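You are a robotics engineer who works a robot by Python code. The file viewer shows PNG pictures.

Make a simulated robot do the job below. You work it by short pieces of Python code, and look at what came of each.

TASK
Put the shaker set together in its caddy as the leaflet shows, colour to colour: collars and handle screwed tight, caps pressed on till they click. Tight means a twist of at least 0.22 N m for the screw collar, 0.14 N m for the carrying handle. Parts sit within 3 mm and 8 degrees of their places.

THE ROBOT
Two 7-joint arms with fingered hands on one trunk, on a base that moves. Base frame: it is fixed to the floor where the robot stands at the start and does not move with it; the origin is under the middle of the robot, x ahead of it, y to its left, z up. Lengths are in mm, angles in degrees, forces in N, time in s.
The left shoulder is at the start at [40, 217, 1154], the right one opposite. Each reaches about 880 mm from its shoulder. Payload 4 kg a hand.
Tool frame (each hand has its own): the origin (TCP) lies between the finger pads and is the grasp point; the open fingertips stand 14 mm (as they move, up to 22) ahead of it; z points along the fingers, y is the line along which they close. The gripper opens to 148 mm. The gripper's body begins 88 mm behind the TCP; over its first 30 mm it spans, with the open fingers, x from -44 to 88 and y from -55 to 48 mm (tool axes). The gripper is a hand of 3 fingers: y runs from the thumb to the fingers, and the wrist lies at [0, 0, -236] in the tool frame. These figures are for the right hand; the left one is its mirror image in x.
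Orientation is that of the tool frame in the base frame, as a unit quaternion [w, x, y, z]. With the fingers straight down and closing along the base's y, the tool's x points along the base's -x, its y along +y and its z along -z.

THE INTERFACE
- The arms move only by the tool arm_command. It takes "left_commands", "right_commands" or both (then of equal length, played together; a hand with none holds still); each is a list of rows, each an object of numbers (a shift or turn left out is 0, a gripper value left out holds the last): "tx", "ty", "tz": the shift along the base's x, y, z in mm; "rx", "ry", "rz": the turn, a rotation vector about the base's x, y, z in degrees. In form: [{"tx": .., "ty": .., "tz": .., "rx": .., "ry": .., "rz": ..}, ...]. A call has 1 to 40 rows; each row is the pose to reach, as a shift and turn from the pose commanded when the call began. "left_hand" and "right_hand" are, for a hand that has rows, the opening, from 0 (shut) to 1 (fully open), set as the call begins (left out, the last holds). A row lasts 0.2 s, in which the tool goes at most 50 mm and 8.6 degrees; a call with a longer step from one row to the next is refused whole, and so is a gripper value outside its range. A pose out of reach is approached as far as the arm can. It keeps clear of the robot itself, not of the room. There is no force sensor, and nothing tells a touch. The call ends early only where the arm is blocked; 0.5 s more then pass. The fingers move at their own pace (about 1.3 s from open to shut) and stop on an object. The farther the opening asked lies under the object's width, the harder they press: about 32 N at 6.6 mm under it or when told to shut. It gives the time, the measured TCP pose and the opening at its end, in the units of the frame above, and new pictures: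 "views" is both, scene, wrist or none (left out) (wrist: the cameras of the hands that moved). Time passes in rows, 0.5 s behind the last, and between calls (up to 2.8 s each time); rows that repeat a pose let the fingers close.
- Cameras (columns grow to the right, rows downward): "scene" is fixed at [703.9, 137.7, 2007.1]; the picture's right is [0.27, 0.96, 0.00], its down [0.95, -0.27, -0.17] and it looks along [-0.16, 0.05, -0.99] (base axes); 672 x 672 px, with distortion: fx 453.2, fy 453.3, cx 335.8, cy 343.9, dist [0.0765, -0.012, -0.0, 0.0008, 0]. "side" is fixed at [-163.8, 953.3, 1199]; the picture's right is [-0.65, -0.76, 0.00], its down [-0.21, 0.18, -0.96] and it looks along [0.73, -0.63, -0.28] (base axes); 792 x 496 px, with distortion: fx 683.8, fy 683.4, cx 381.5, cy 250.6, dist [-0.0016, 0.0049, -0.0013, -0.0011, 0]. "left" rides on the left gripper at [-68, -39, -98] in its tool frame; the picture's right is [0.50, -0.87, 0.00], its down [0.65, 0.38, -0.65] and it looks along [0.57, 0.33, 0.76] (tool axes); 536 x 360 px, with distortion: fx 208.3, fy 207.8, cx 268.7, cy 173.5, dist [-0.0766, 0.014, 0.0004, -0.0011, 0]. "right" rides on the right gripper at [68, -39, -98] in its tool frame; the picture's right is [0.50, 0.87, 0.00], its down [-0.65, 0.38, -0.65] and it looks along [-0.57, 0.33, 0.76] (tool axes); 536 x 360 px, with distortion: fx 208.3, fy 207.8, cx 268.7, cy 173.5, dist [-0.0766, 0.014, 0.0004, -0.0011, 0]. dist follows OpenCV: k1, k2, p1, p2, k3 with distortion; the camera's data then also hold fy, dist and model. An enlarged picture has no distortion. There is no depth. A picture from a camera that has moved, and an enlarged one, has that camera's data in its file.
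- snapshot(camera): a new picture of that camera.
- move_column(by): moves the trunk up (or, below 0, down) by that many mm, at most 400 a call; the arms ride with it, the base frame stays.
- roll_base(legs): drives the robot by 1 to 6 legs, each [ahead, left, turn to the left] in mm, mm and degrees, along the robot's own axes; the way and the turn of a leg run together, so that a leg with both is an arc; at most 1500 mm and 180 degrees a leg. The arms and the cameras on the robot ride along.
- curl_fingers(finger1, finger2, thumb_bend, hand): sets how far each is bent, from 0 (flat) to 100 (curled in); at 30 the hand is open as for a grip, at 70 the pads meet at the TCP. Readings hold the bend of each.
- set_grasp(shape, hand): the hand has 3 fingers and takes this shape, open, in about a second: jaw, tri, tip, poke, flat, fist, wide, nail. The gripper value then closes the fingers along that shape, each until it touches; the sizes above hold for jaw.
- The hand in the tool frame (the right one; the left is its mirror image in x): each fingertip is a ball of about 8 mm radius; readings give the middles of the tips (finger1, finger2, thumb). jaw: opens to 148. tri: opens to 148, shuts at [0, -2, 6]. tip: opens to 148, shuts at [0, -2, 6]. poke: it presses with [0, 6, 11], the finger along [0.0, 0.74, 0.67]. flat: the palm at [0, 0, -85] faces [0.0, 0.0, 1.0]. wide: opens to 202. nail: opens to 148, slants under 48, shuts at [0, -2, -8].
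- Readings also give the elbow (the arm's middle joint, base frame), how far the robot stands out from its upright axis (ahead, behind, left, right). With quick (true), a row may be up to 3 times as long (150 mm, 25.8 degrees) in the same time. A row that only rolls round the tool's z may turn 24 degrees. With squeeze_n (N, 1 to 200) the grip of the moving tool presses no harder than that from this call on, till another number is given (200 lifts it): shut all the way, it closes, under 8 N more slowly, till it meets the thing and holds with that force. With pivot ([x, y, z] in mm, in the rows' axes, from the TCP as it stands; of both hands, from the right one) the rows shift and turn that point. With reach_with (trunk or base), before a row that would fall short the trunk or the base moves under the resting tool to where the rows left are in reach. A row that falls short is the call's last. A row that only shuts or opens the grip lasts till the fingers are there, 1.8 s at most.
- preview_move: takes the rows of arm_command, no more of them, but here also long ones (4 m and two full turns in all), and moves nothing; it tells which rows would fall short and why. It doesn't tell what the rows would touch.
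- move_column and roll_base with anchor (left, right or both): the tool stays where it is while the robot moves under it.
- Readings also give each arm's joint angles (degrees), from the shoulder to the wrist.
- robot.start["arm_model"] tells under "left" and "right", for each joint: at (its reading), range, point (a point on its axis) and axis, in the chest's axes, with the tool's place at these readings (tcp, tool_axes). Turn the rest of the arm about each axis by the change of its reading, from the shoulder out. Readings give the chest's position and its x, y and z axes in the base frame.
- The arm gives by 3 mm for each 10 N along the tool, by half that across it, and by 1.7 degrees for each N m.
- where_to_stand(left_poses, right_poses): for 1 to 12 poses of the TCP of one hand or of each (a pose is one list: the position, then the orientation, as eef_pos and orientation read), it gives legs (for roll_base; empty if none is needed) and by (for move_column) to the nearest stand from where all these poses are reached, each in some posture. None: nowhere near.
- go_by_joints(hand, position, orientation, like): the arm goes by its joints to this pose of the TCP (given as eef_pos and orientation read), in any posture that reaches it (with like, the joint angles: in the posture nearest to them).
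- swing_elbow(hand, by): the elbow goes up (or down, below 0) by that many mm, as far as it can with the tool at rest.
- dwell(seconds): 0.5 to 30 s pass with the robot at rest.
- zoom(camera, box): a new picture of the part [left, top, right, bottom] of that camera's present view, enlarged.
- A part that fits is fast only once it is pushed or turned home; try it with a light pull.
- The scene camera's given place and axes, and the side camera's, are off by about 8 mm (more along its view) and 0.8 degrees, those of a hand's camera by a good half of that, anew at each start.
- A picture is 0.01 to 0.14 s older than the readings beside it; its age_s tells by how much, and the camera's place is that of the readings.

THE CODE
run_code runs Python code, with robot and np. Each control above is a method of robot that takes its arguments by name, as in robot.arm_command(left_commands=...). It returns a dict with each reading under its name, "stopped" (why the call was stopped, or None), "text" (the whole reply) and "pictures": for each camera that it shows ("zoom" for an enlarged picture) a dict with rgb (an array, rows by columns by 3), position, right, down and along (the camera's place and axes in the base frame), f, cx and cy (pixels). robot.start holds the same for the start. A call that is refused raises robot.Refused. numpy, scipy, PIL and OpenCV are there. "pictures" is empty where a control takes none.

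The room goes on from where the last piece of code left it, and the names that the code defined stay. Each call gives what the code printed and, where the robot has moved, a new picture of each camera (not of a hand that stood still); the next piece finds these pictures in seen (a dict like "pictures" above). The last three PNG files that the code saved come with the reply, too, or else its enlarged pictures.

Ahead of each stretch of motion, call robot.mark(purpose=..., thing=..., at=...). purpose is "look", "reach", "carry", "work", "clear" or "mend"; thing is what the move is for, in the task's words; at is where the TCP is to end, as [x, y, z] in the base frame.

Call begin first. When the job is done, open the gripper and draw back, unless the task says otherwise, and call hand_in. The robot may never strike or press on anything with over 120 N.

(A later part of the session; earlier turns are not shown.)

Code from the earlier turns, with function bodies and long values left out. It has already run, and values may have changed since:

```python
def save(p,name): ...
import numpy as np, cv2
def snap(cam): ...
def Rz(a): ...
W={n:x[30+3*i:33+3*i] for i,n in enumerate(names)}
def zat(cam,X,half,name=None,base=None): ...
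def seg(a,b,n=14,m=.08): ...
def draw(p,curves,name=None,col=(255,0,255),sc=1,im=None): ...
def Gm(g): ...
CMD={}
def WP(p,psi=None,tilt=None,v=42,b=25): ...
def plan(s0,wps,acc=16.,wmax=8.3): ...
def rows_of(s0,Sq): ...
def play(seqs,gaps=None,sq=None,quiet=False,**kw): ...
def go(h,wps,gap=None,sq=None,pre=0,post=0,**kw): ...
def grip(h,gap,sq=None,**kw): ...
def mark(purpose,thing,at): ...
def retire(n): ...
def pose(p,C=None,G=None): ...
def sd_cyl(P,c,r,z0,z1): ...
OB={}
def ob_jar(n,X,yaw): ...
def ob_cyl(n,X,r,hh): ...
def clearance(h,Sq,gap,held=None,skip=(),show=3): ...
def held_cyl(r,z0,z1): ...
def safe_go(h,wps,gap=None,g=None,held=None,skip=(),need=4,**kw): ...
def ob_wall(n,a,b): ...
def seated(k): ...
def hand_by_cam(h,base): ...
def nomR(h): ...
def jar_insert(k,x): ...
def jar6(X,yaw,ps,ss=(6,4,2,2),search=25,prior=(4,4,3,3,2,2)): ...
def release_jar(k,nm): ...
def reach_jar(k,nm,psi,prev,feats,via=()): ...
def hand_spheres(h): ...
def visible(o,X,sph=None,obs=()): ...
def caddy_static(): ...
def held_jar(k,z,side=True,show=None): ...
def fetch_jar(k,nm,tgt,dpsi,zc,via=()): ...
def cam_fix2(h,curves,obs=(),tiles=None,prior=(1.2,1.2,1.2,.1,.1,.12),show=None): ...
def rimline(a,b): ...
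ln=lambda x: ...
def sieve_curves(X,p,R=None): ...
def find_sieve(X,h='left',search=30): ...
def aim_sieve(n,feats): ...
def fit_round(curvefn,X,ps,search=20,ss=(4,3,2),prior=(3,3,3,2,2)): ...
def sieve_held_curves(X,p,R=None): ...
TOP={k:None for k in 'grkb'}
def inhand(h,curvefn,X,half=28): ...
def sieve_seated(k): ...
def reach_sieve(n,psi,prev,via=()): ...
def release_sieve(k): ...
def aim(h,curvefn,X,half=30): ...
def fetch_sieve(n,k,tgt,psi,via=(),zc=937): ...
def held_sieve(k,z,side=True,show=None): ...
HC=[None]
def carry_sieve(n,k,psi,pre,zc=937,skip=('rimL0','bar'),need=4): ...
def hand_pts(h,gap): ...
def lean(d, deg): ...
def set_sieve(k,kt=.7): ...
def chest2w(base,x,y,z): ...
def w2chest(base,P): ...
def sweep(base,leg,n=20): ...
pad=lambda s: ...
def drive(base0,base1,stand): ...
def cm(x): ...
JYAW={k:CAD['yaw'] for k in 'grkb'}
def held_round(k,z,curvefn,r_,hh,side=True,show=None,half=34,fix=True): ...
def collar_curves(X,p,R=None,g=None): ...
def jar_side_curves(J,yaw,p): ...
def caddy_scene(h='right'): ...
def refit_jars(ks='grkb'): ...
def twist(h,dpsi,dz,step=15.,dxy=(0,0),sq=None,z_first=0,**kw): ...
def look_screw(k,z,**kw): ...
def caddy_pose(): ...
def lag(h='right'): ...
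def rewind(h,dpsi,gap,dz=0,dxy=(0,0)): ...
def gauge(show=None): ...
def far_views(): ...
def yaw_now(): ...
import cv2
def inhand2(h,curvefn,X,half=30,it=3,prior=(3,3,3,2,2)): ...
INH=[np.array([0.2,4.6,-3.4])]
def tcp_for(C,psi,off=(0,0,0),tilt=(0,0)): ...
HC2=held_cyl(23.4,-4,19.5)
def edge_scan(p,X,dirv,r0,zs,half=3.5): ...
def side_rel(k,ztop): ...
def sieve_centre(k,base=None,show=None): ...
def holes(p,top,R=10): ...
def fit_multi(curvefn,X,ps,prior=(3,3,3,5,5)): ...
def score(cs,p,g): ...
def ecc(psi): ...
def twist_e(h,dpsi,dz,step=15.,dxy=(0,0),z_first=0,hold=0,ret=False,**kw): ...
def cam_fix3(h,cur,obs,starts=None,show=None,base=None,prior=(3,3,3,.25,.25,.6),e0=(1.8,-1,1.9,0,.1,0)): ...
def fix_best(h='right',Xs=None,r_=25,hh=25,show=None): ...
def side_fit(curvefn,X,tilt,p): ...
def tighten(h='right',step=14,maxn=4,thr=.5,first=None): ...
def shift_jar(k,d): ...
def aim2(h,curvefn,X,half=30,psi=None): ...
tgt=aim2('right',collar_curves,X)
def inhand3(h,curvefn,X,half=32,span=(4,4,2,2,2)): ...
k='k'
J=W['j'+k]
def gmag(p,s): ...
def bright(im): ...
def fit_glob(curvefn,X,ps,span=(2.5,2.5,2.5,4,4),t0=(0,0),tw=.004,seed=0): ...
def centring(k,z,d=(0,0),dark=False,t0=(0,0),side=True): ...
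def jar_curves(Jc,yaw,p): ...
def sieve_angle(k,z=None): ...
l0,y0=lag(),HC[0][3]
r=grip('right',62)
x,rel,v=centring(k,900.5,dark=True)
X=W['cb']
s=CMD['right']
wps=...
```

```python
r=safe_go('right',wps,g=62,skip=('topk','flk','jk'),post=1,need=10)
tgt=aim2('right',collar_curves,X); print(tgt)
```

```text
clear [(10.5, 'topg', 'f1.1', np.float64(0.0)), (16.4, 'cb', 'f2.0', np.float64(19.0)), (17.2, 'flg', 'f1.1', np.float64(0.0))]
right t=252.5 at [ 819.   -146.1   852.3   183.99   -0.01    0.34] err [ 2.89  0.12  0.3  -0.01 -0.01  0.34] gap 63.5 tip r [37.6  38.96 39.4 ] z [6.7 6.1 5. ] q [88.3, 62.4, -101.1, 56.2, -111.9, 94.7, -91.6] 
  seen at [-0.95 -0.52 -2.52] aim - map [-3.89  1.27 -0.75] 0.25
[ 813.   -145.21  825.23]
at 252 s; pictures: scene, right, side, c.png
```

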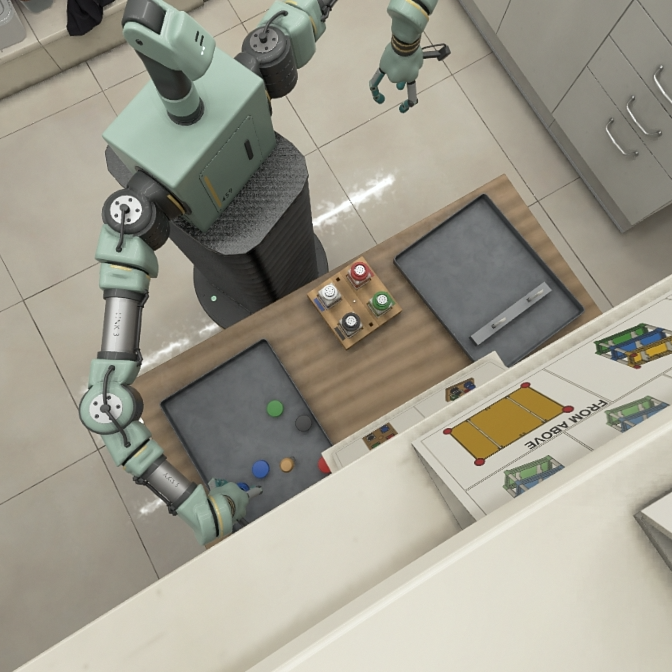

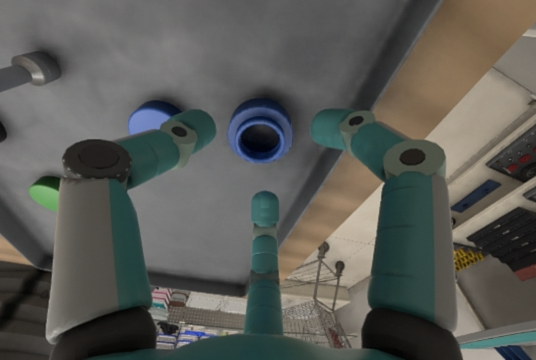

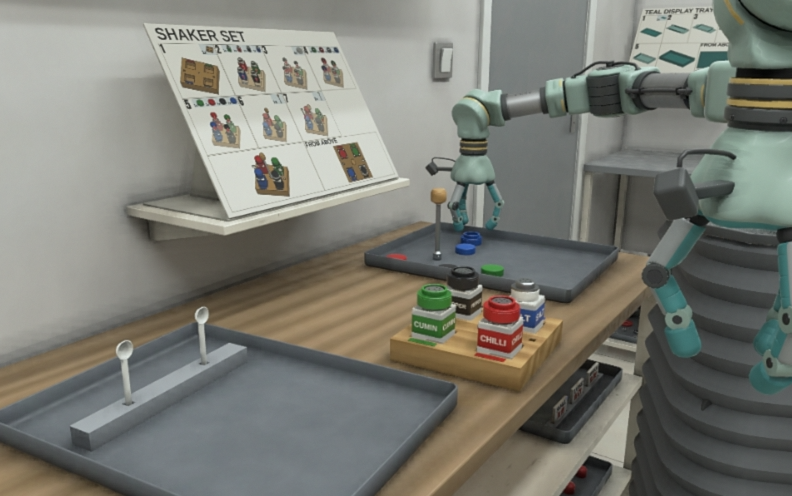

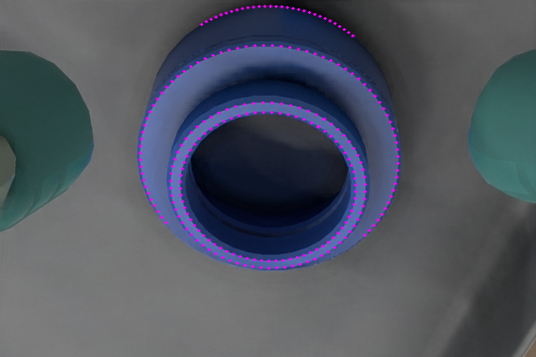

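```python
caddy_pose(); refit_jars()
r=go('right',[WP([tgt[0]-.4,tgt[1],838],b=4,v=14),WP(tgt-[.4,0,4.4],v=14)])
r=grip('right',0,12)
inh=inhand3('right',collar_curves,X)
```

```text
caddy moved [-0.07  0.01 -0.08] 0.25 635
 jar g [17.5   0.13  0.03  0.07] 0.09
 jar r [17.59 -0.58 -0.11  0.01] 0.13
 jar k [17.36 -0.12 -0.42 -0.02] 0.12
 jar b [19.31 -0.97 -0.09  0.05] 0.1
right t=253.6 at [ 813.3  -145.76  821.7   183.99   -0.01    0.34] err [ 0.7  -0.56  0.87 -0.01 -0.01  0.34] gap 63.5 tip r [37.6  38.96 39.4 ] z [6.7 6.1 5. ] q [84.0, 62.3, -100.0, 56.8, -110.3, 90.3, -89.2] 
right t=255.0 at [ 813.4  -145.56  822.2   183.99   -0.01    0.34] err [ 0.81 -0.36  1.37 -0.01 -0.01  0.34] gap 44.5 tip r [29.19 28.33 29.9 ] z [4.9 5.1 6.2] q [83.9, 62.4, -99.9, 56.8, -110.3, 90.2, -89.1] 
  in hand (cam) [ 1.87  0.23 -4.02] tilt rel [ 0.15 -0.51] [0.867, 0.867, 0.867, 0.867] world [ 815.02 -147.66  825.46    0.22   -0.06]
at 255 s; pictures: scene, right, side, c.png
```

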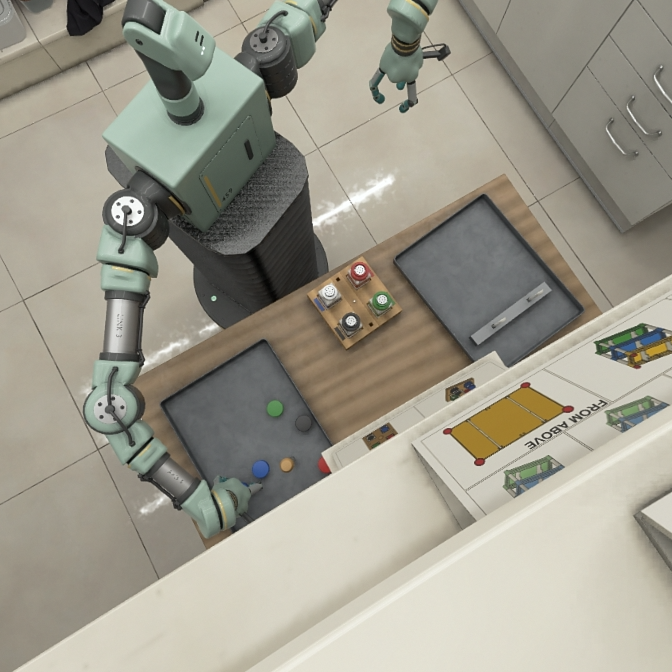

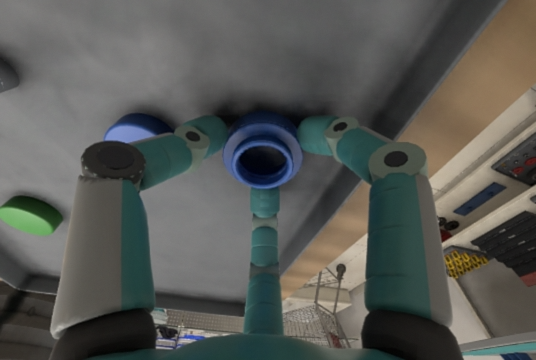

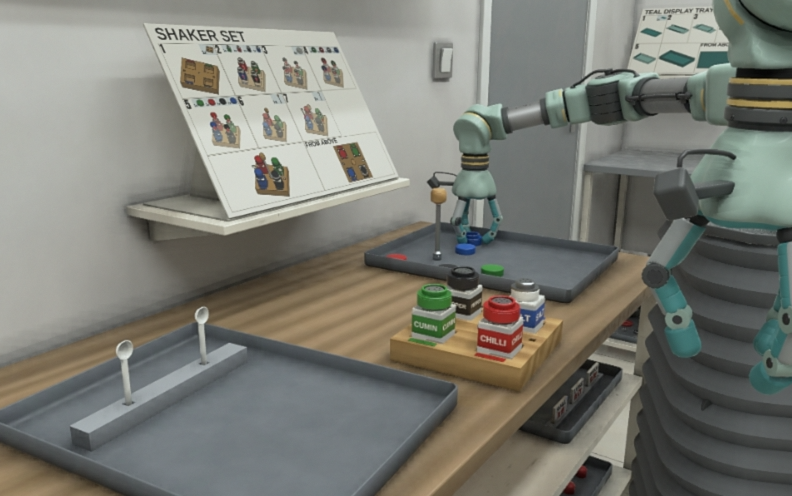

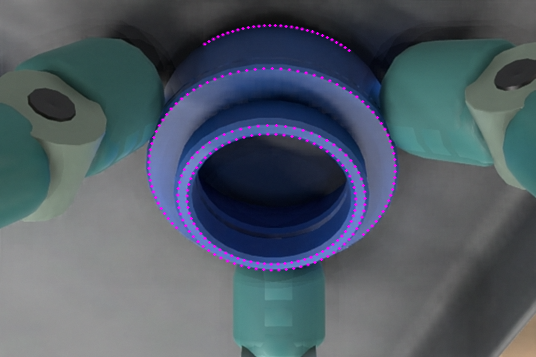

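```python
INH[0]=np.array([0.6,0.0,-4.5])
retire('cb'); OB.pop('cb')
k='b'; J=W['j'+k]; off=np.array([3.0,-0.6,1.3]); PS=350
T=tcp_for([J[0],J[1],917.5],PS,off); s=CMD['right']
mark('carry','blue screw collar',T-[0,0,12])
wps=[WP([s[0]-2,s[1],870],psi=187,b=20),WP([650,-130,925],psi=225,b=80),WP([T[0]+15,T[1]-30,945],psi=PS-10,b=25),WP([T[0],T[1],936],psi=PS,b=8,v=25),WP(T,psi=PS,v=14)]
Sq=plan(s,wps); print(len(Sq),robot.preview_move(right_commands=rows_of(s,Sq))['text'][:100])
r=safe_go('right',wps,g=41,held=HC2,skip=('topb','flb','jb'),post=2,need=12)
x,rel,v=centring(k,917.5)
```

```text
26 every row is in reach
right fingertips at the last pose, as now bent (base frame): [[376.0, 229.0, 9
  clear [(14.9, 'pb', 'f2.1', np.float64(0.0)), (20.8, 'rimR2', 'f0.1', np.float64(0.0)), (24.9, 'topk', 'f1.1', np.float64(26.0))]
right t=261.6 at [396.65 208.1  912.3  349.99   0.22  -0.13] err [ 3.74 -0.72  0.6  -0.01  0.22 -0.13] gap 44.9 tip r [29.19 26.42 30.3 ] z [4.9 4.3 5.2] q [100.3, 21.6, -103.1, 119.7, -113.9, 92.3, -153.0] 
  fix3 [ 2.   -0.39  2.72 -0.18  0.19  0.01] n 732 [0.709, 0.709, 0.709, 0.709]
  hand-cmd [ 4.75 -2.24  1.94  0.17 -0.02 -0.01]
  top off [ 0.  -0.9] bottom off [-0.29 -0.76] z 918.36 tilt [0.37 0.74] [0.947, 0.947, 0.946, 0.946] sieve [[ 0.6  0.7 29.3]] in hand [ 1.9  -1.22 -4.72] lag -0.01 0.17 psi 350.0 q7 -153.0
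at 262 s; pictures: scene, right, side, c.png, d.png
```

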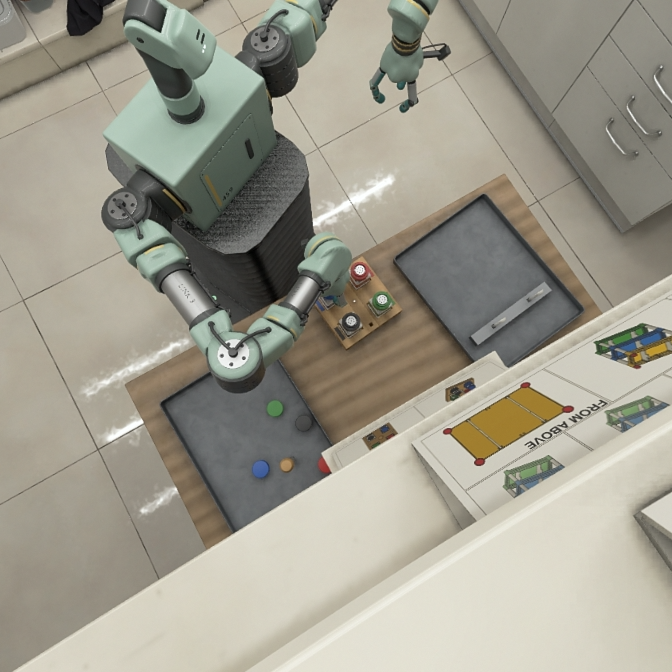

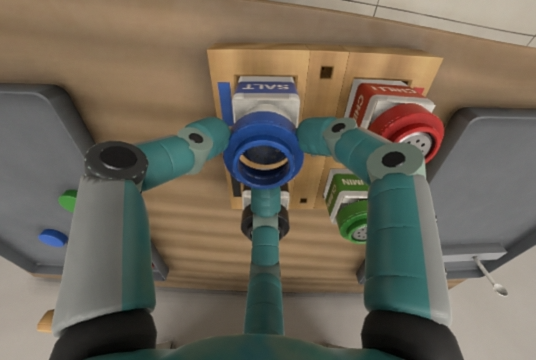

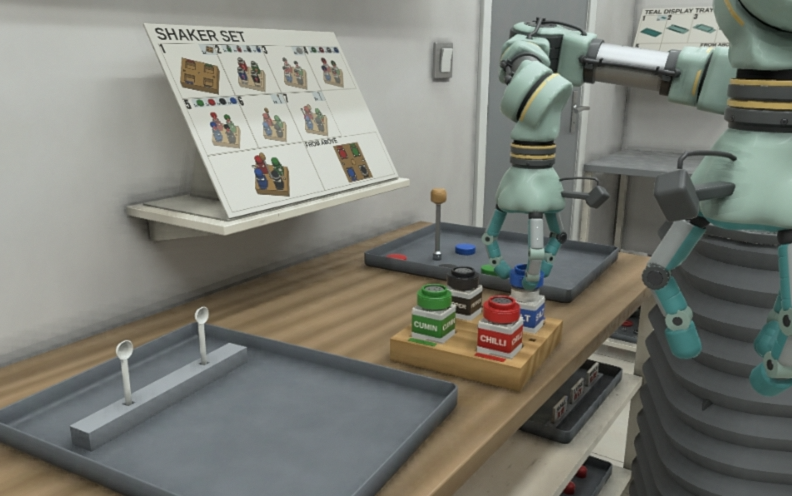

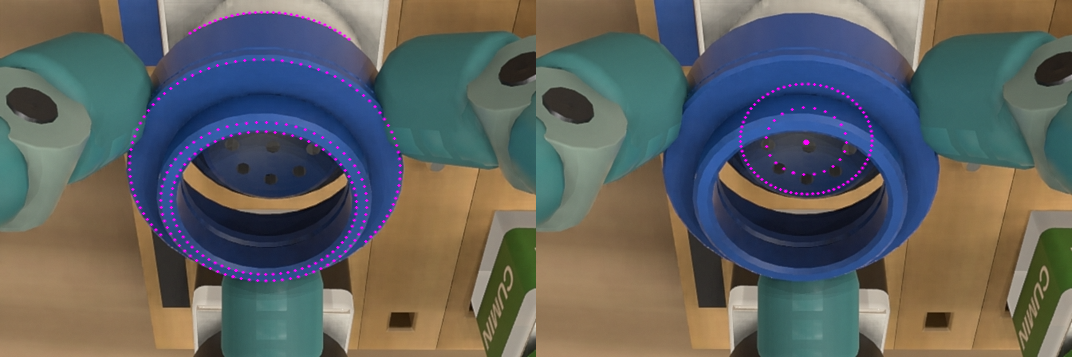

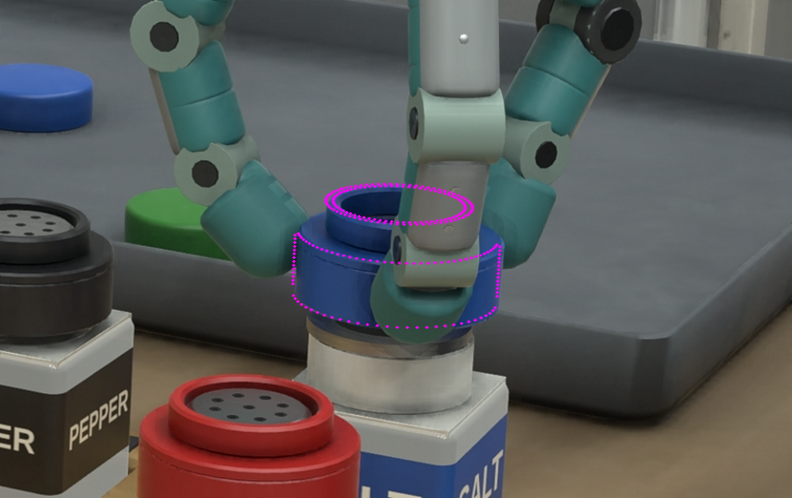

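```python
p,e,o=side_rel(k,x[2]); base=snap('right')
pw=zat('right',np.r_[J[:2],911],30,base=base)
x2,e2,ims=fit_glob(collar_curves,x[:3],[pw],span=(1.5,1.5,1.5,1,1),tw=.006); print('wrist only',x2[:2]-J[:2],x2[2:],e2)
def jar_fit(k,base):
    J=W['j'+k]; pj=zat('right',J-[0,0,22],36,base=base); sph=hand_spheres('right'); o=pose(pj)[1]; Xs=np.r_[J[:2],CMD['right'][2]+6]
    obs=[lambda P:sd_cyl(P,Xs,24,Xs[2]-23,Xs[2]+1)]
    def cv(y):
        Jc=J+[y[0],y[1],0]; cs=jar_curves(Jc,y[2],pj); R=Rz(y[2])
        for i in range(4):
            Ri=Rz(y[2]+90*i); cs.append(seg(Jc+Ri@[21,-19,-12],Jc+Ri@[21,19,-12],14,0))
        return cs
    cs=cv([0,0,JYAW[k]]); vis=[visible(o,c,sph,obs) for c in cs]
    return pj,[c[v_] for c,v_ in zip(cs,vis) if v_.sum()>2]
pj,cs=jar_fit(k,base); save(cv2.resize(draw(pj,cs),None,fx=2,fy=2),'a.png')
```

```text
neck centre 0.63 r 19.03 str 9.8 11.9
   collar centre 1.45 r 23.5 str 3.5 2.7
   dir [-0.8 -0.6] collar-neck 0.83
wrist only [-0.07 -0.91] [918.58  -0.01   0.37] [0.594, 0.594, 0.594, 0.594]
at 262 s; pictures: a.png
```

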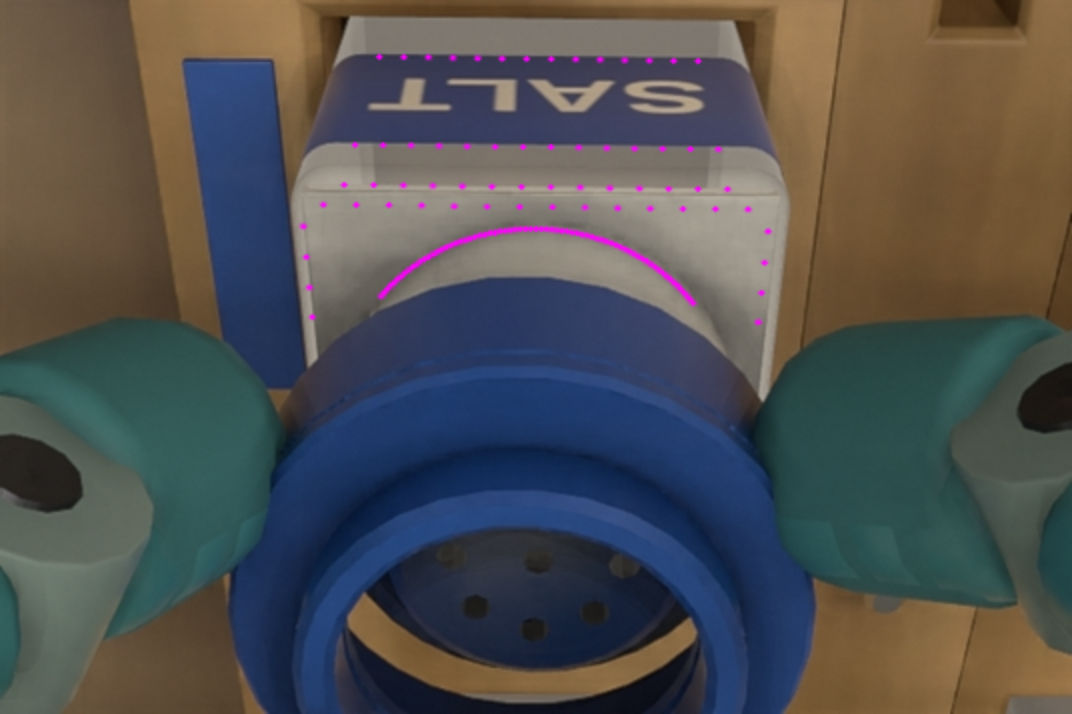

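```python
INH[0]=v.copy()
s=CMD['right'].copy(); d=np.array([0.3,1.35,0,0,0,0])
r=play({'right':np.array([s+d-[0,0,dz,0,0,0] for dz in (1.5,3,4,5.5,7.5,9.5,11,11,11)])})
x,rel,v=centring(k,908)
```

```text
right t=263.4 at [397.17 210.4  900.8  349.99   0.22  -0.13] err [ 3.96  0.22  0.1  -0.01  0.22 -0.13] gap 44.9 tip r [29.19 26.42 30.3 ] z [4.9 4.3 5.2] q [99.1, 21.1, -103.9, 119.2, -115.1, 91.4, -152.5] 
  fix3 [ 1.99 -0.3   2.56 -0.31  0.23 -0.04] n 770 [0.687, 0.687, 0.687, 0.687]
  hand-cmd [ 4.31 -1.31  1.5   0.22 -0.13 -0.05]
  top off [-0.17  1.38] bottom off [-0.49  1.42] z 907.1 tilt [0.09 0.81] [0.937, 0.937, 0.937, 0.937] sieve [[-0.6  1.8 28.6]] in hand [ 1.95 -1.27 -4.91] lag -0.01 0.22 psi 350.0 q7 -152.5
at 263 s; pictures: scene, right, side, c.png, d.png
```

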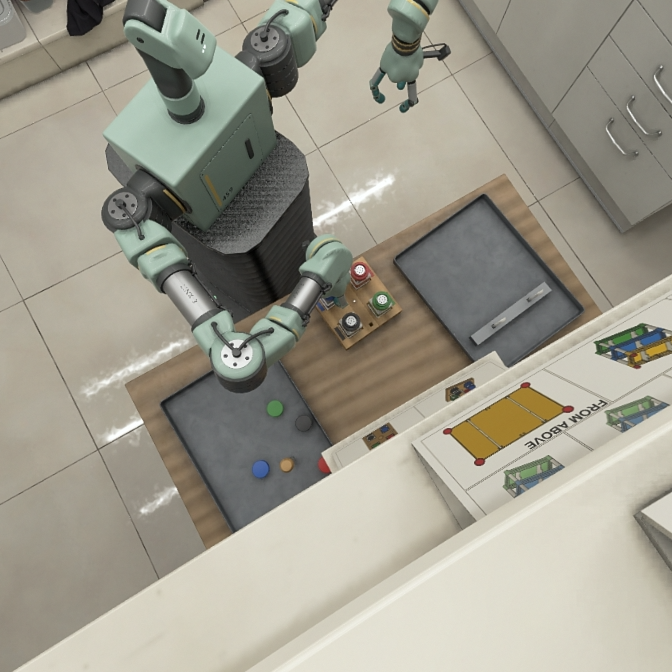

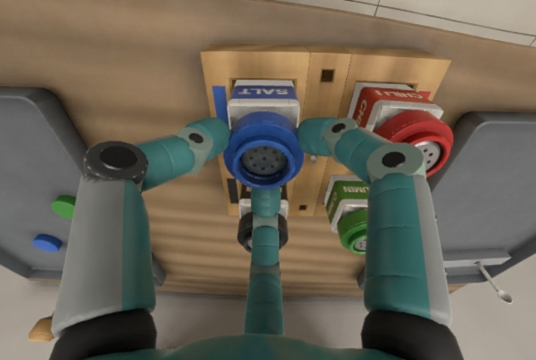

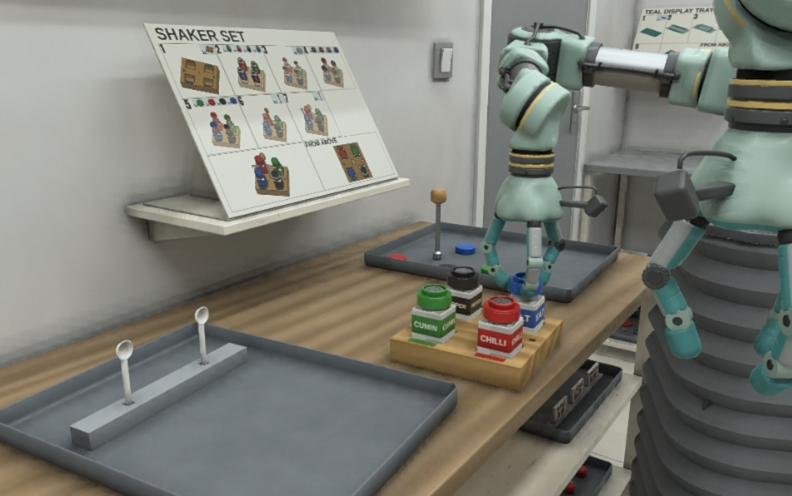

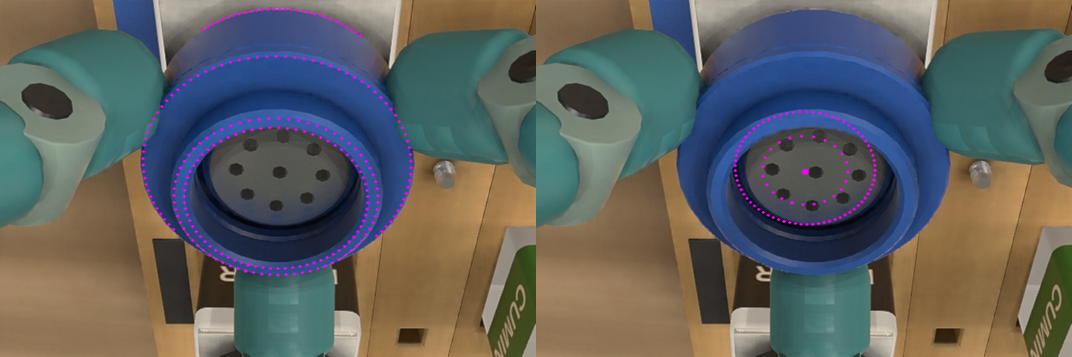

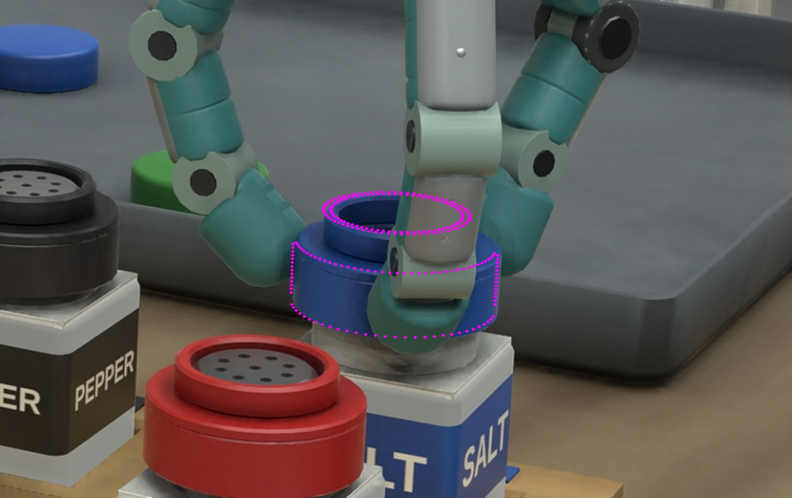

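```python
INH[0]=np.array([1.9,-1.2,-4.9])
s=CMD['right'].copy(); d=np.array([0.1,-0.8,0,0,0,0])
pre=np.array([s+d*.5-[0,0,1.3,0,0,0],s+d-[0,0,2.5,0,0,0]])
CMD['right']=pre[-1].copy(); Sq=twist_e('right',-120,-1.0,step=14,z_first=-0.2,hold=2,ret=True); CMD['right']=s
mark('work','blue screw collar',Sq[-1,:3])
r=play({'right':np.vstack([pre,Sq])})
x,rel,v=centring(k,904.3); print(r['right_fingertips'])
```

```text
right t=266.4 at [393.64 206.42 897.8  229.69   0.1    0.05] err [ 2.71  0.12  0.8  -0.31  0.1   0.05] gap 45.1 tip r [29.19 26.42 30.3 ] z [4.9 4.3 5.2] q [85.8, 22.7, -89.0, 120.0, -129.9, 111.2, -41.0] 
  fix3 [-0.22  1.64  1.37 -0.4  -0.19  0.33] n 366 [0.609, 0.579, 0.579, 0.578]
  hand-cmd [ 1.19  0.18  1.74  0.27 -0.47 -0.13]
  top off [-1.17 -0.47] bottom off [-1.15 -0.34] z 903.97 tilt [ 0.34 -0.06] [1.176, 1.176, 1.173, 1.173] sieve [[-1.6  0.1 79.2]] in hand [ 1.75 -1.09 -5.24] lag -0.31 0.27 psi 230.0 q7 -41.0
[[25.1, 14.9, 4.9], [-23.0, 13.0, 4.3], [0.2, -30.3, 5.2]]
at 266 s; pictures: scene, right, side, c.png, d.png
```

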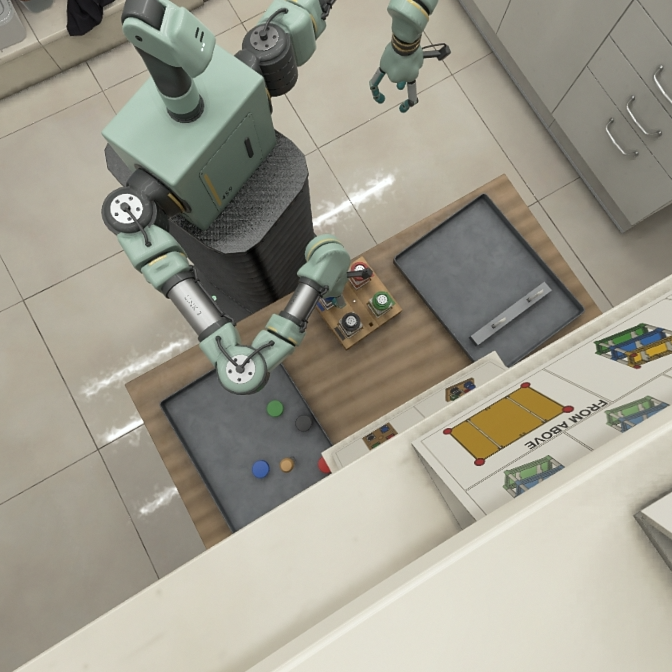

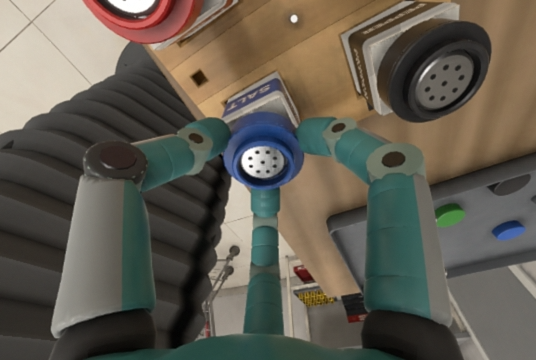

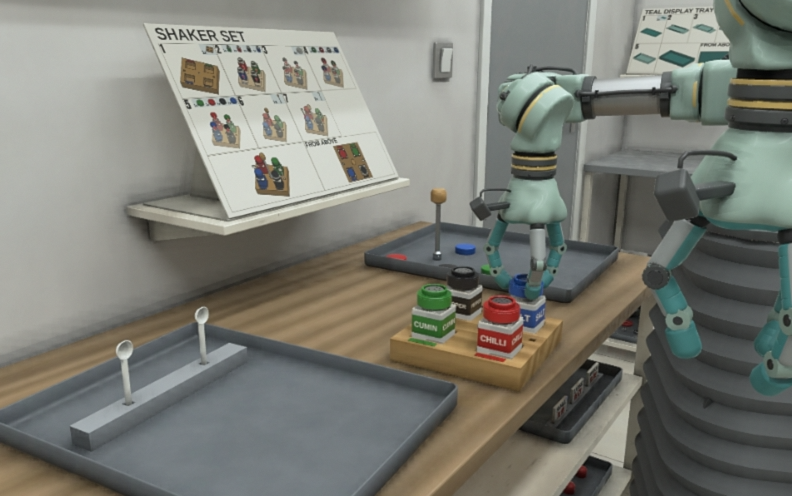

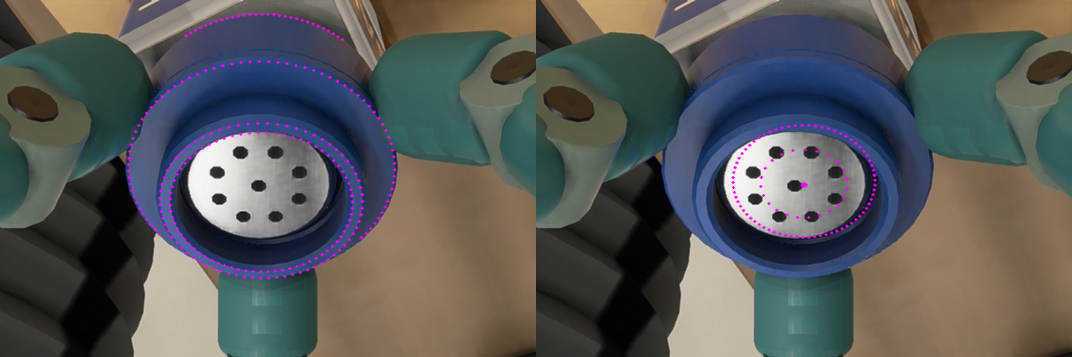

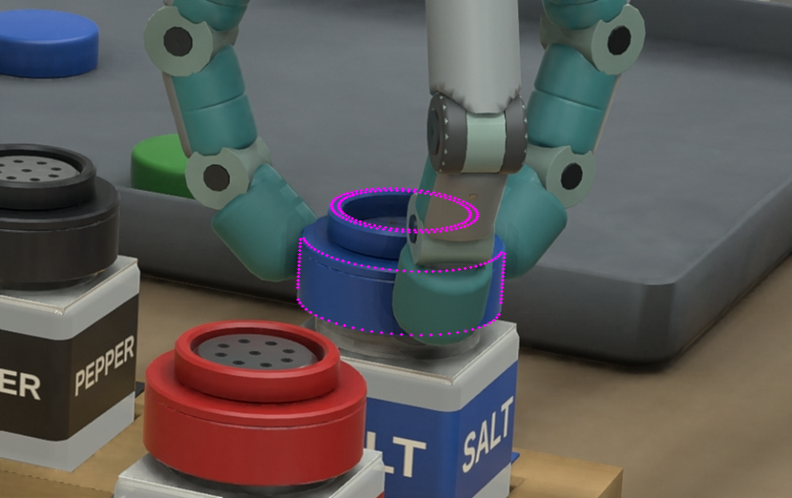

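```python
r=twist_e('right',-215,-1.8,step=15,z_first=-0.2,dxy=(0.2,0.3),hold=2)
x,rel,v=centring(k,902.2); assert abs(lag())<.45 and 901<x[2]<903.3
s=CMD['right']; dxy=ecc(s[3])+np.array([-0.2,0.3])-(x[:2]-J[:2])*.7; print(dxy)
r=rewind('right',290,62,dz=-0.6,dxy=dxy)
r=grip('right',0,12)
x,rel,v=centring(k,902.2)
```

```text
right t=270.3 at [395.68 211.91 895.5   14.81  -0.23  -0.03] err [ 2.72  1.43  0.5  -0.19 -0.23 -0.03] gap 44.7 tip r [29.19 26.42 30.3 ] z [4.9 4.3 5.2] q [73.1, 20.3, -72.9, 118.8, -150.6, 136.6, 156.4] 
  fix3 [ 2.44  0.16  2.84 -0.09  0.16 -0.01] n 1249 [0.697, 0.697, 0.697, 0.697]
  hand-cmd [ 4.6  -1.81  3.11 -0.1  -0.2   0.05]
  top off [-0.2   0.65] bottom off [-0.29  0.39] z 902.68 tilt [-0.66  0.22] [1.064, 1.064, 1.064, 1.064] sieve [[-0.5  1.3 31.1]] in hand [ 1.64 -0.87 -4.57] lag -0.19 -0.1 psi 15.0 q7 156.4
[-1.59 -1.8 ]
right t=274.7 at [392.66 209.53 895.2  305.12  -0.15  -0.05] err [ 1.29  0.86  0.8   0.12 -0.15 -0.05] gap 62.6 tip r [39.59 38.03 38.6 ] z [6.3 5.9 6. ] q [104.4, 19.2, -111.4, 119.5, -109.2, 81.8, -103.8] 
right t=276.5 at [392.56 209.63 895.1  304.97  -0.1    0.05] err [ 1.19  0.96  0.7  -0.03 -0.1   0.05] gap 43.4 tip r [28.06 27.39 28.  ] z [4.5 5.6 5.2] q [104.4, 19.2, -111.4, 119.4, -109.2, 81.8, -103.6] 
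  fix3 [ 0.9  -0.91  2.93  0.01  0.15  0.17] n 795 [0.654, 0.654, 0.654, 0.654]
  hand-cmd [ 2.15 -1.94  1.92  0.26 -0.24  0.21]
  top off [-0.4  -0.78] bottom off [-0.45 -0.76] z 902.55 tilt [0.05 0.13] [1.09, 1.09, 1.09, 1.005] sieve [[-0.6 -0.4 28.3]] in hand [-0.81 -0.07 -6.23] lag -0.03 0.26 psi 305.0 q7 -103.6
at 276 s; pictures: scene, right, side, c.png, d.png
```

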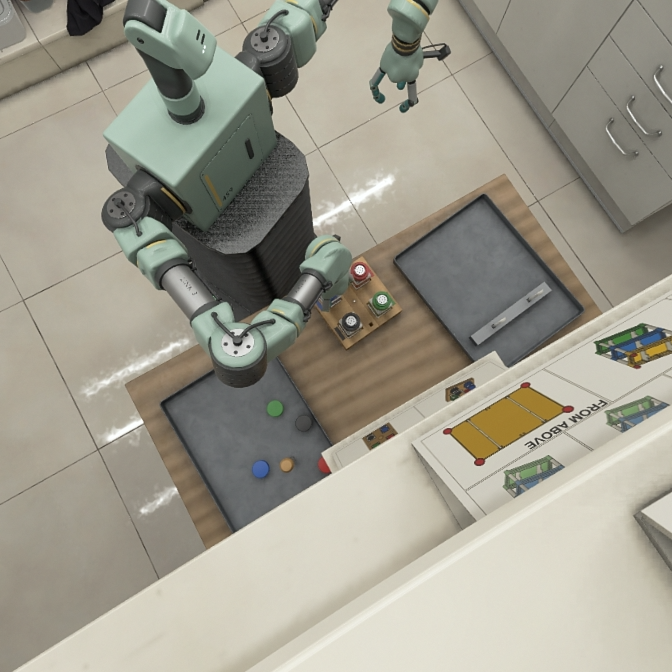

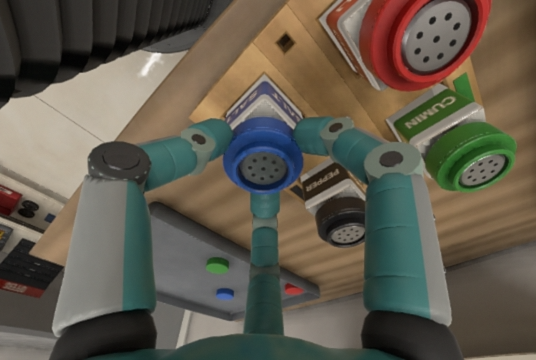

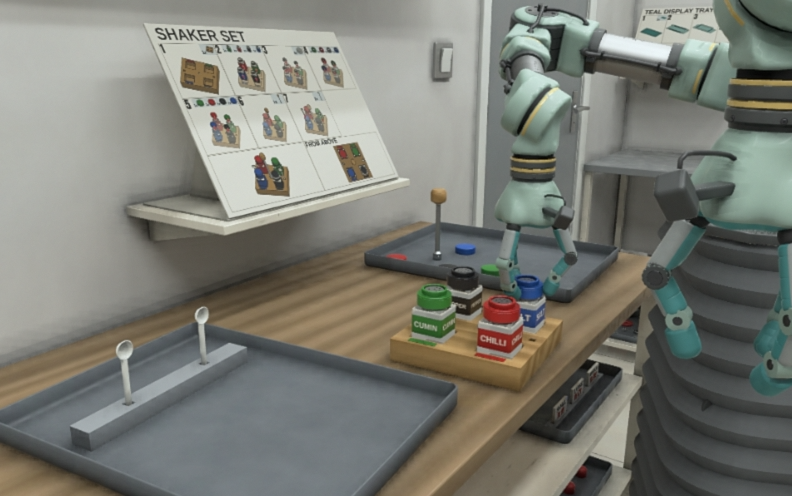

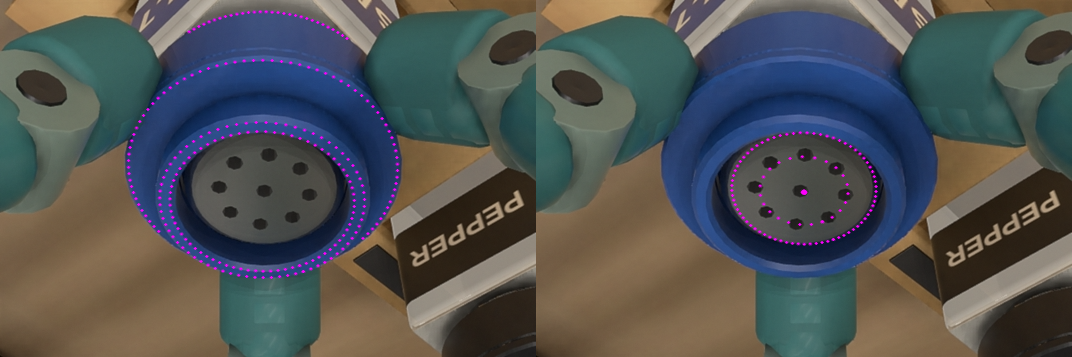

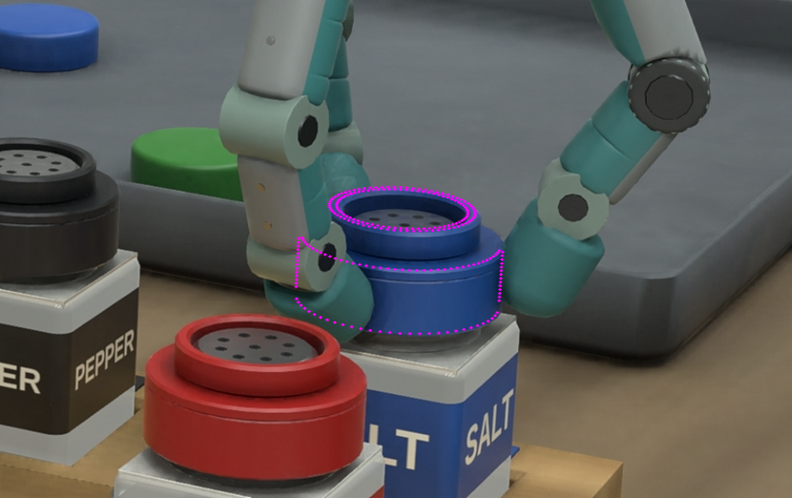

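```python
INH[0]=v.copy()
r=twist_e('right',-228,-1.9,step=15,z_first=-0.8,dxy=(0,0.5),hold=2); print('lag',lag())
if lag()<.45: ok=tighten(step=13,maxn=4,thr=.5)
x,rel,v=centring(k,900.6); caddy_pose()
```

```text
right t=280.6 at [393.74 206.62 892.9   77.29   0.    -0.  ] err [ 2.21 -1.07  1.2   0.29  0.   -0.  ] gap 43.3 tip r [28.63 27.99 28.  ] z [4.7 5.  5.2] q [80.1, 22.3, -83.1, 119.8, -137.6, 120.0, 106.1] 
lag 0.29407514498456067
  psi 64.0 lag 0.98 tips [[26.1, 12.7, 4.7], [-21.2, 17.4, 4.5], [0.0, -28.0, 5.2]] q7 116.6
  fix3 [ 2.8   1.29  2.37 -0.05  0.2  -0.05] n 1204 [0.719, 0.719, 0.719, 0.719]
  hand-cmd [ 5.22 -0.49  2.73  1.03 -0.12  0.19]
  top off [-0.85 -0.8 ] bottom off [-0.92 -0.66] z 900.74 tilt [0.37 0.18] [1.203, 1.203, 1.203, 1.203] sieve [[-1.4 -0.1 39.8]] in hand [-0.1   0.38 -6.41] lag 0.98 1.03 psi 64.0 q7 116.6
  caddy moved [-0.05  0.02 -0.07] 0.25 547
at 282 s; pictures: scene, right, side, c.png, d.png
```

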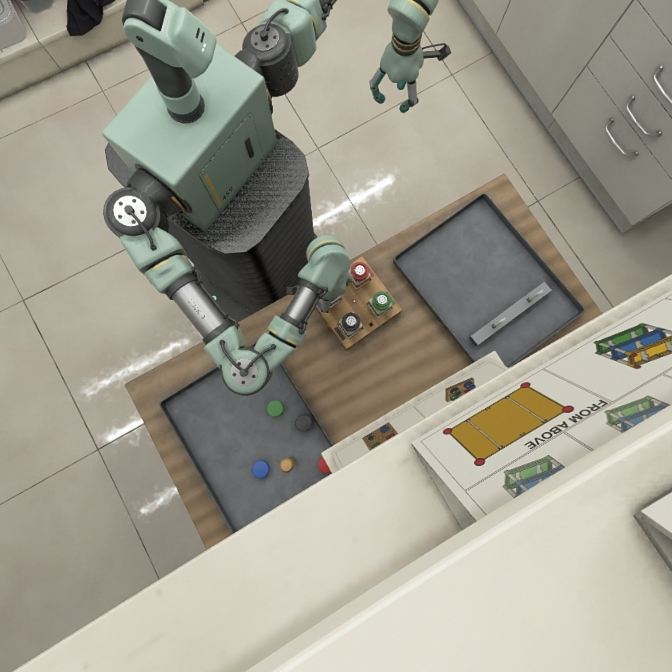

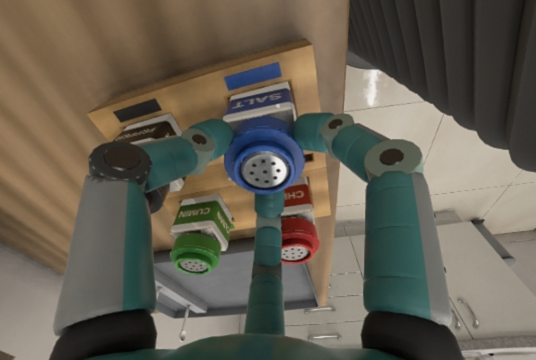

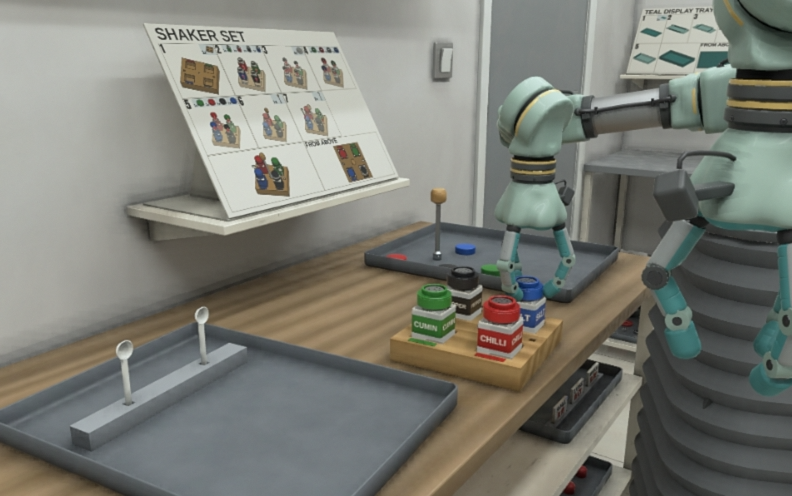

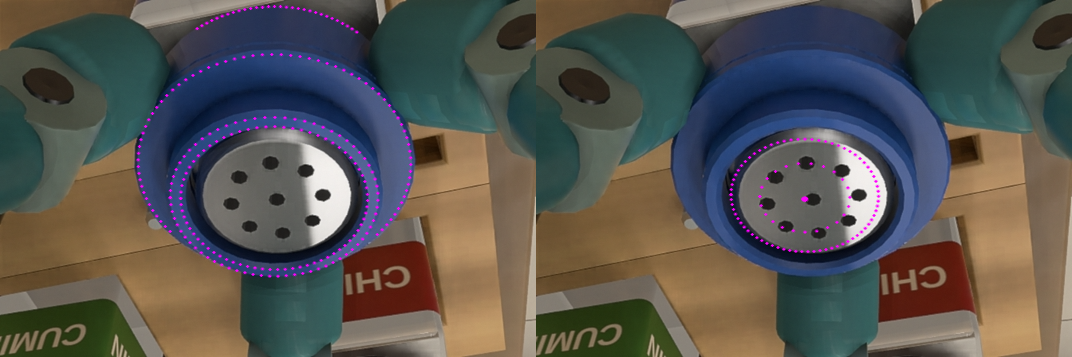

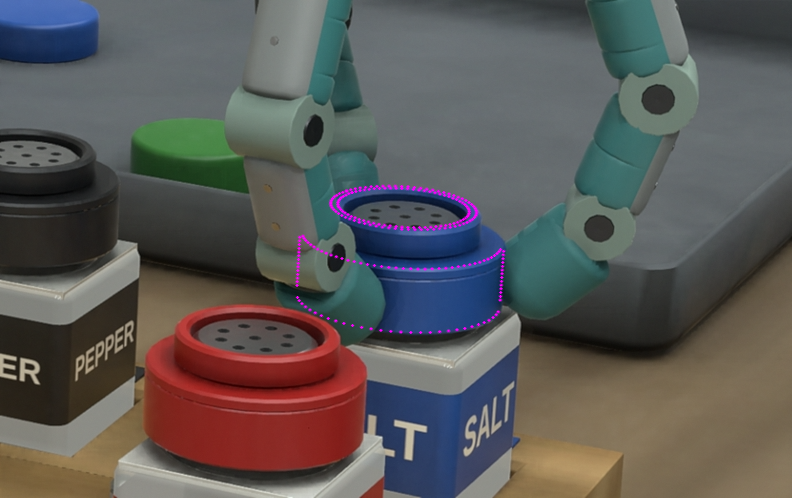

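```python
l0,y0=lag(),HC[0][3]
mark('clear','blue screw collar',CMD['right'][:3])
r=grip('right',62)
x,rel,v=centring(k,900.5); print('loaded',l0,y0,'released',lag(),HC[0][3]); refit_jars('b')
shift_jar('b',x[:2]-J[:2]); W['Cb']=np.r_[W['jb'][:2],900.5]; TOP['b']='collar'; ob_cyl('topb',W['Cb'],23.4,22.6)
import io,contextlib
def clr(*a,**kw):
    b=io.StringIO()
    with contextlib.redirect_stdout(b): o=clearance(*a,**kw)
    return b.getvalue().strip().replace('np.float64','')
for n in ('pg','pk','pb'):
    Xc=W[n]; print(n)
    for ps_ in range(0,360,20): print(' ',ps_,clr('right',np.array([[Xc[0],Xc[1],850,ps_,0,0],[Xc[0],Xc[1],819,ps_,0,0]]),52,skip=(n,),show=2))
```

```text
right t=282.8 at [393.54 206.32 892.5   64.31  -0.1   -0.06] err [ 2.18 -1.44  0.91  0.31 -0.1  -0.06] gap 62.3 tip r [38.08 38.06 39.6 ] z [6.5 4.6 5.3] q [78.5, 21.9, -81.2, 119.6, -140.0, 123.0, 117.2] 
  fix3 [ 3.51  0.87  2.39 -0.1   0.22  0.08] n 1212 [0.719, 0.719, 0.719, 0.719]
  hand-cmd [ 5.08 -1.24  2.31  0.39 -0.07  0.21]
  top off [-0.96 -0.43] bottom off [-1.07 -0.4 ] z 900.57 tilt [0.09 0.27] [1.28, 1.28, 1.28, 1.28] sieve [[-1.5  0.1 44. ]] in hand [-1.05  0.82 -6.66] lag 0.31 0.39 psi 64.0 q7 117.2
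loaded 0.9809802784231749 1.0252037635575704 released 0.31317949452632377 0.3857938938654968
 jar b [18.25  0.01 -0.02  0.06] 0.18
pg
  0 clear [(11.3, 'pk', 'f1.1', (1.0)), (28.6, 'rimR0', 'f0.1', (1.0))]
  20 clear [(7.3, 'pk', 'f1.1', (1.0)), (37.1, 'rimR0', 'f1.1', (1.0))]
  40 clear [(14.0, 'pk', 'f1.1', (1.0)), (24.7, 'rimR0', 'f1.1', (1.0))]
  60 clear [(17.3, 'rimR0', 'f1.1', (1.0)), (28.1, 'pk', 'f1.1', (1.0))]
  80 clear [(15.4, 'rimR0', 'f1.1', (1.0)), (40.2, 'pk', 'f2.1', (1.0))]
  100 clear [(19.3, 'rimR0', 'f1.1', (1.0)), (26.6, 'pk', 'f2.1', (1.0))]
  120 clear [(16.3, 'pk', 'f2.1', (1.0)), (28.6, 'rimR0', 'f1.1', (1.0))]
  140 clear [(13.1, 'pk', 'f2.1', (1.0)), (25.0, 'handle', 'cam', (0.2))]
  160 clear [(18.4, 'pk', 'f2.1', (1.0)), (20.5, 'handle', 'cam', (0.2))]
  180 clear [(21.9, 'rimR0', 'f2.1', (1.0)), (29.9, 'pk', 'f2.1', (1.0))]
  200 clear [(20.2, 'rimR0', 'f2.1', (1.0)), (40.1, 'pk', 'f0.0', (1.0))]
  220 clear [(23.8, 'rimR0', 'f2.1', (1.0)), (24.1, 'pk', 'f0.1', (1.0))]
  240 clear [(11.3, 'pk', 'f0.1', (1.0)), (32.2, 'rimR0', 'f2.1', (1.0))]
  260 clear [(7.3, 'pk', 'f0.1', (1.0)), (37.1, 'rimR0', 'f0.1', (1.0))]
  280 clear [(14.0, 'pk', 'f0.1', (1.0)), (24.7, 'rimR0', 'f0.1', (1.0))]
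  300 clear [(17.3, 'rimR0', 'f0.1', (1.0)), (28.1, 'pk', 'f0.1', (1.0))]
  320 clear [(15.4, 'rimR0', 'f0.1', (1.0)), (40.1, 'pk', 'f1.0', (1.0))]
  340 clear [(19.3, 'rimR0', 'f0.1', (1.0)), (24.1, 'pk', 'f1.1', (1.0))]
pk
  0 clear [(-10.6, 'rimR0', 'f0.0', (1.0)), (30.0, 'pg', 'f2.1', (1.0))]
  20 clear [(-5.3, 'rimR0', 'f1.1', (1.0)), (34.0, 'handle', 'body-130', (1.0))]
  40 clear [(-11.2, 'rimR0', 'f1.0', (1.0)), (24.1, 'pg', 'f0.1', (1.0))]
  60 clear [(-10.5, 'rimR0', 'f1.0', (0.8)), (11.4, 'pg', 'f0.1', (1.0))]
  80 clear [(-11.2, 'rimR0', 'f1.0', (0.8)), (7.4, 'pg', 'f0.1', (1.0))]
  100 clear [(-10.5, 'rimR0', 'f1.0', (1.0)), (-4.8, 'handle', 'cam', (0.2))]
  120 clear [(-21.0, 'handle', 'cam', (0.5)), (-10.6, 'rimR0', 'f1.0', (1.0))]
  140 clear [(-1.7, 'rimR0', 'f2.1', (1.0)), (3.8, 'handle', 'cam', (0.2))]
  160 clear [(-10.0, 'rimR0', 'f2.0', (1.0)), (2.9, 'shelf', 'cam', (0.0))]
  180 clear [(-10.6, 'rimR0', 'f2.0', (1.0)), (-7.6, 'shelf', 'cam', (0.0))]
  200 clear [(-11.2, 'rimR0', 'f2.0', (0.8)), (-2.2, 'shelf', 'cam', (0.0))]
  220 clear [(-10.9, 'rimR0', 'f2.0', (1.0)), (14.0, 'pg', 'f1.1', (1.0))]
  240 clear [(-7.7, 'rimR0', 'f2.1', (1.0)), (28.1, 'pg', 'f1.1', (1.0))]
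  260 clear [(-5.3, 'rimR0', 'f0.1', (1.0)), (34.0, 'handle', 'body-130', (1.0))]
  280 clear [(-11.2, 'rimR0', 'f0.0', (1.0)), (26.5, 'handle', 'f1.2', (0.0))]
  300 clear [(-10.5, 'rimR0', 'f0.0', (0.8)), (16.3, 'pg', 'f2.1', (1.0))]
  320 clear [(-11.2, 'rimR0', 'f0.0', (0.8)), (13.1, 'pg', 'f2.1', (1.0))]
  340 clear [(-10.5, 'rimR0', 'f0.0', (1.0)), (18.5, 'pg', 'f2.1', (1.0))]
pb
  0 clear [(18.4, 'handle', 'body-130', (1.0)), (73.1, 'rimR2', 'f2.2', (1.0))]
  20 clear [(18.4, 'handle', 'body-130', (1.0)), (71.0, 'rimR2', 'f2.2', (1.0))]
  40 clear [(14.8, 'handle', 'f1.2', (0.0)), (75.3, 'rimR2', 'f2.2', (1.0))]
  60 clear [(5.7, 'handle', 'f1.2', (0.0)), (85.4, 'rimR2', 'f2.1', (1.0))]
  80 clear [(15.8, 'handle', 'f1.2', (0.0)), (78.1, 'pk', 'f1.1', (1.0))]
  100 clear [(18.4, 'handle', 'body-130', (1.0)), (74.9, 'rimR1', 'f2.2', (1.0))]
  120 clear [(18.4, 'handle', 'body-130', (1.0)), (71.6, 'rimR2', 'f0.1', (1.0))]
  140 clear [(18.4, 'handle', 'body-130', (1.0)), (69.5, 'rimR2', 'f0.1', (1.0))]
  160 clear [(14.8, 'handle', 'f2.2', (0.0)), (73.8, 'rimR2', 'f0.1', (1.0))]
  180 clear [(5.7, 'handle', 'f2.2', (0.0)), (83.7, 'rimR2', 'f0.1', (1.0))]
  200 clear [(15.8, 'handle', 'f2.2', (0.0)), (78.9, 'rimR1', 'f0.1', (1.0))]
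  220 clear [(-6.3, 'handle', 'cam', (0.2)), (73.6, 'rimR1', 'f0.1', (1.0))]
  240 clear [(-31.5, 'handle', 'cam', (0.8)), (64.0, 'shelf', 'cam', (0.0))]
  260 clear [(-4.6, 'handle', 'cam', (0.2)), (69.5, 'rimR2', 'f1.1', (1.0))]
  280 clear [(14.8, 'handle', 'f0.2', (0.0)), (73.8, 'rimR2', 'f1.1', (1.0))]
  300 clear [(5.7, 'handle', 'f0.2', (0.0)), (83.7, 'rimR2', 'f1.1', (1.0))]
  320 clear [(15.8, 'handle', 'f0.2', (0.0)), (78.1, 'pk', 'f0.1', (1.0))]
  340 clear [(18.4, 'handle', 'body-130', (1.0)), (73.6, 'rimR1', 'f1.1', (1.0))]
at 283 s; pictures: scene, right, side, c.png, d.png
```

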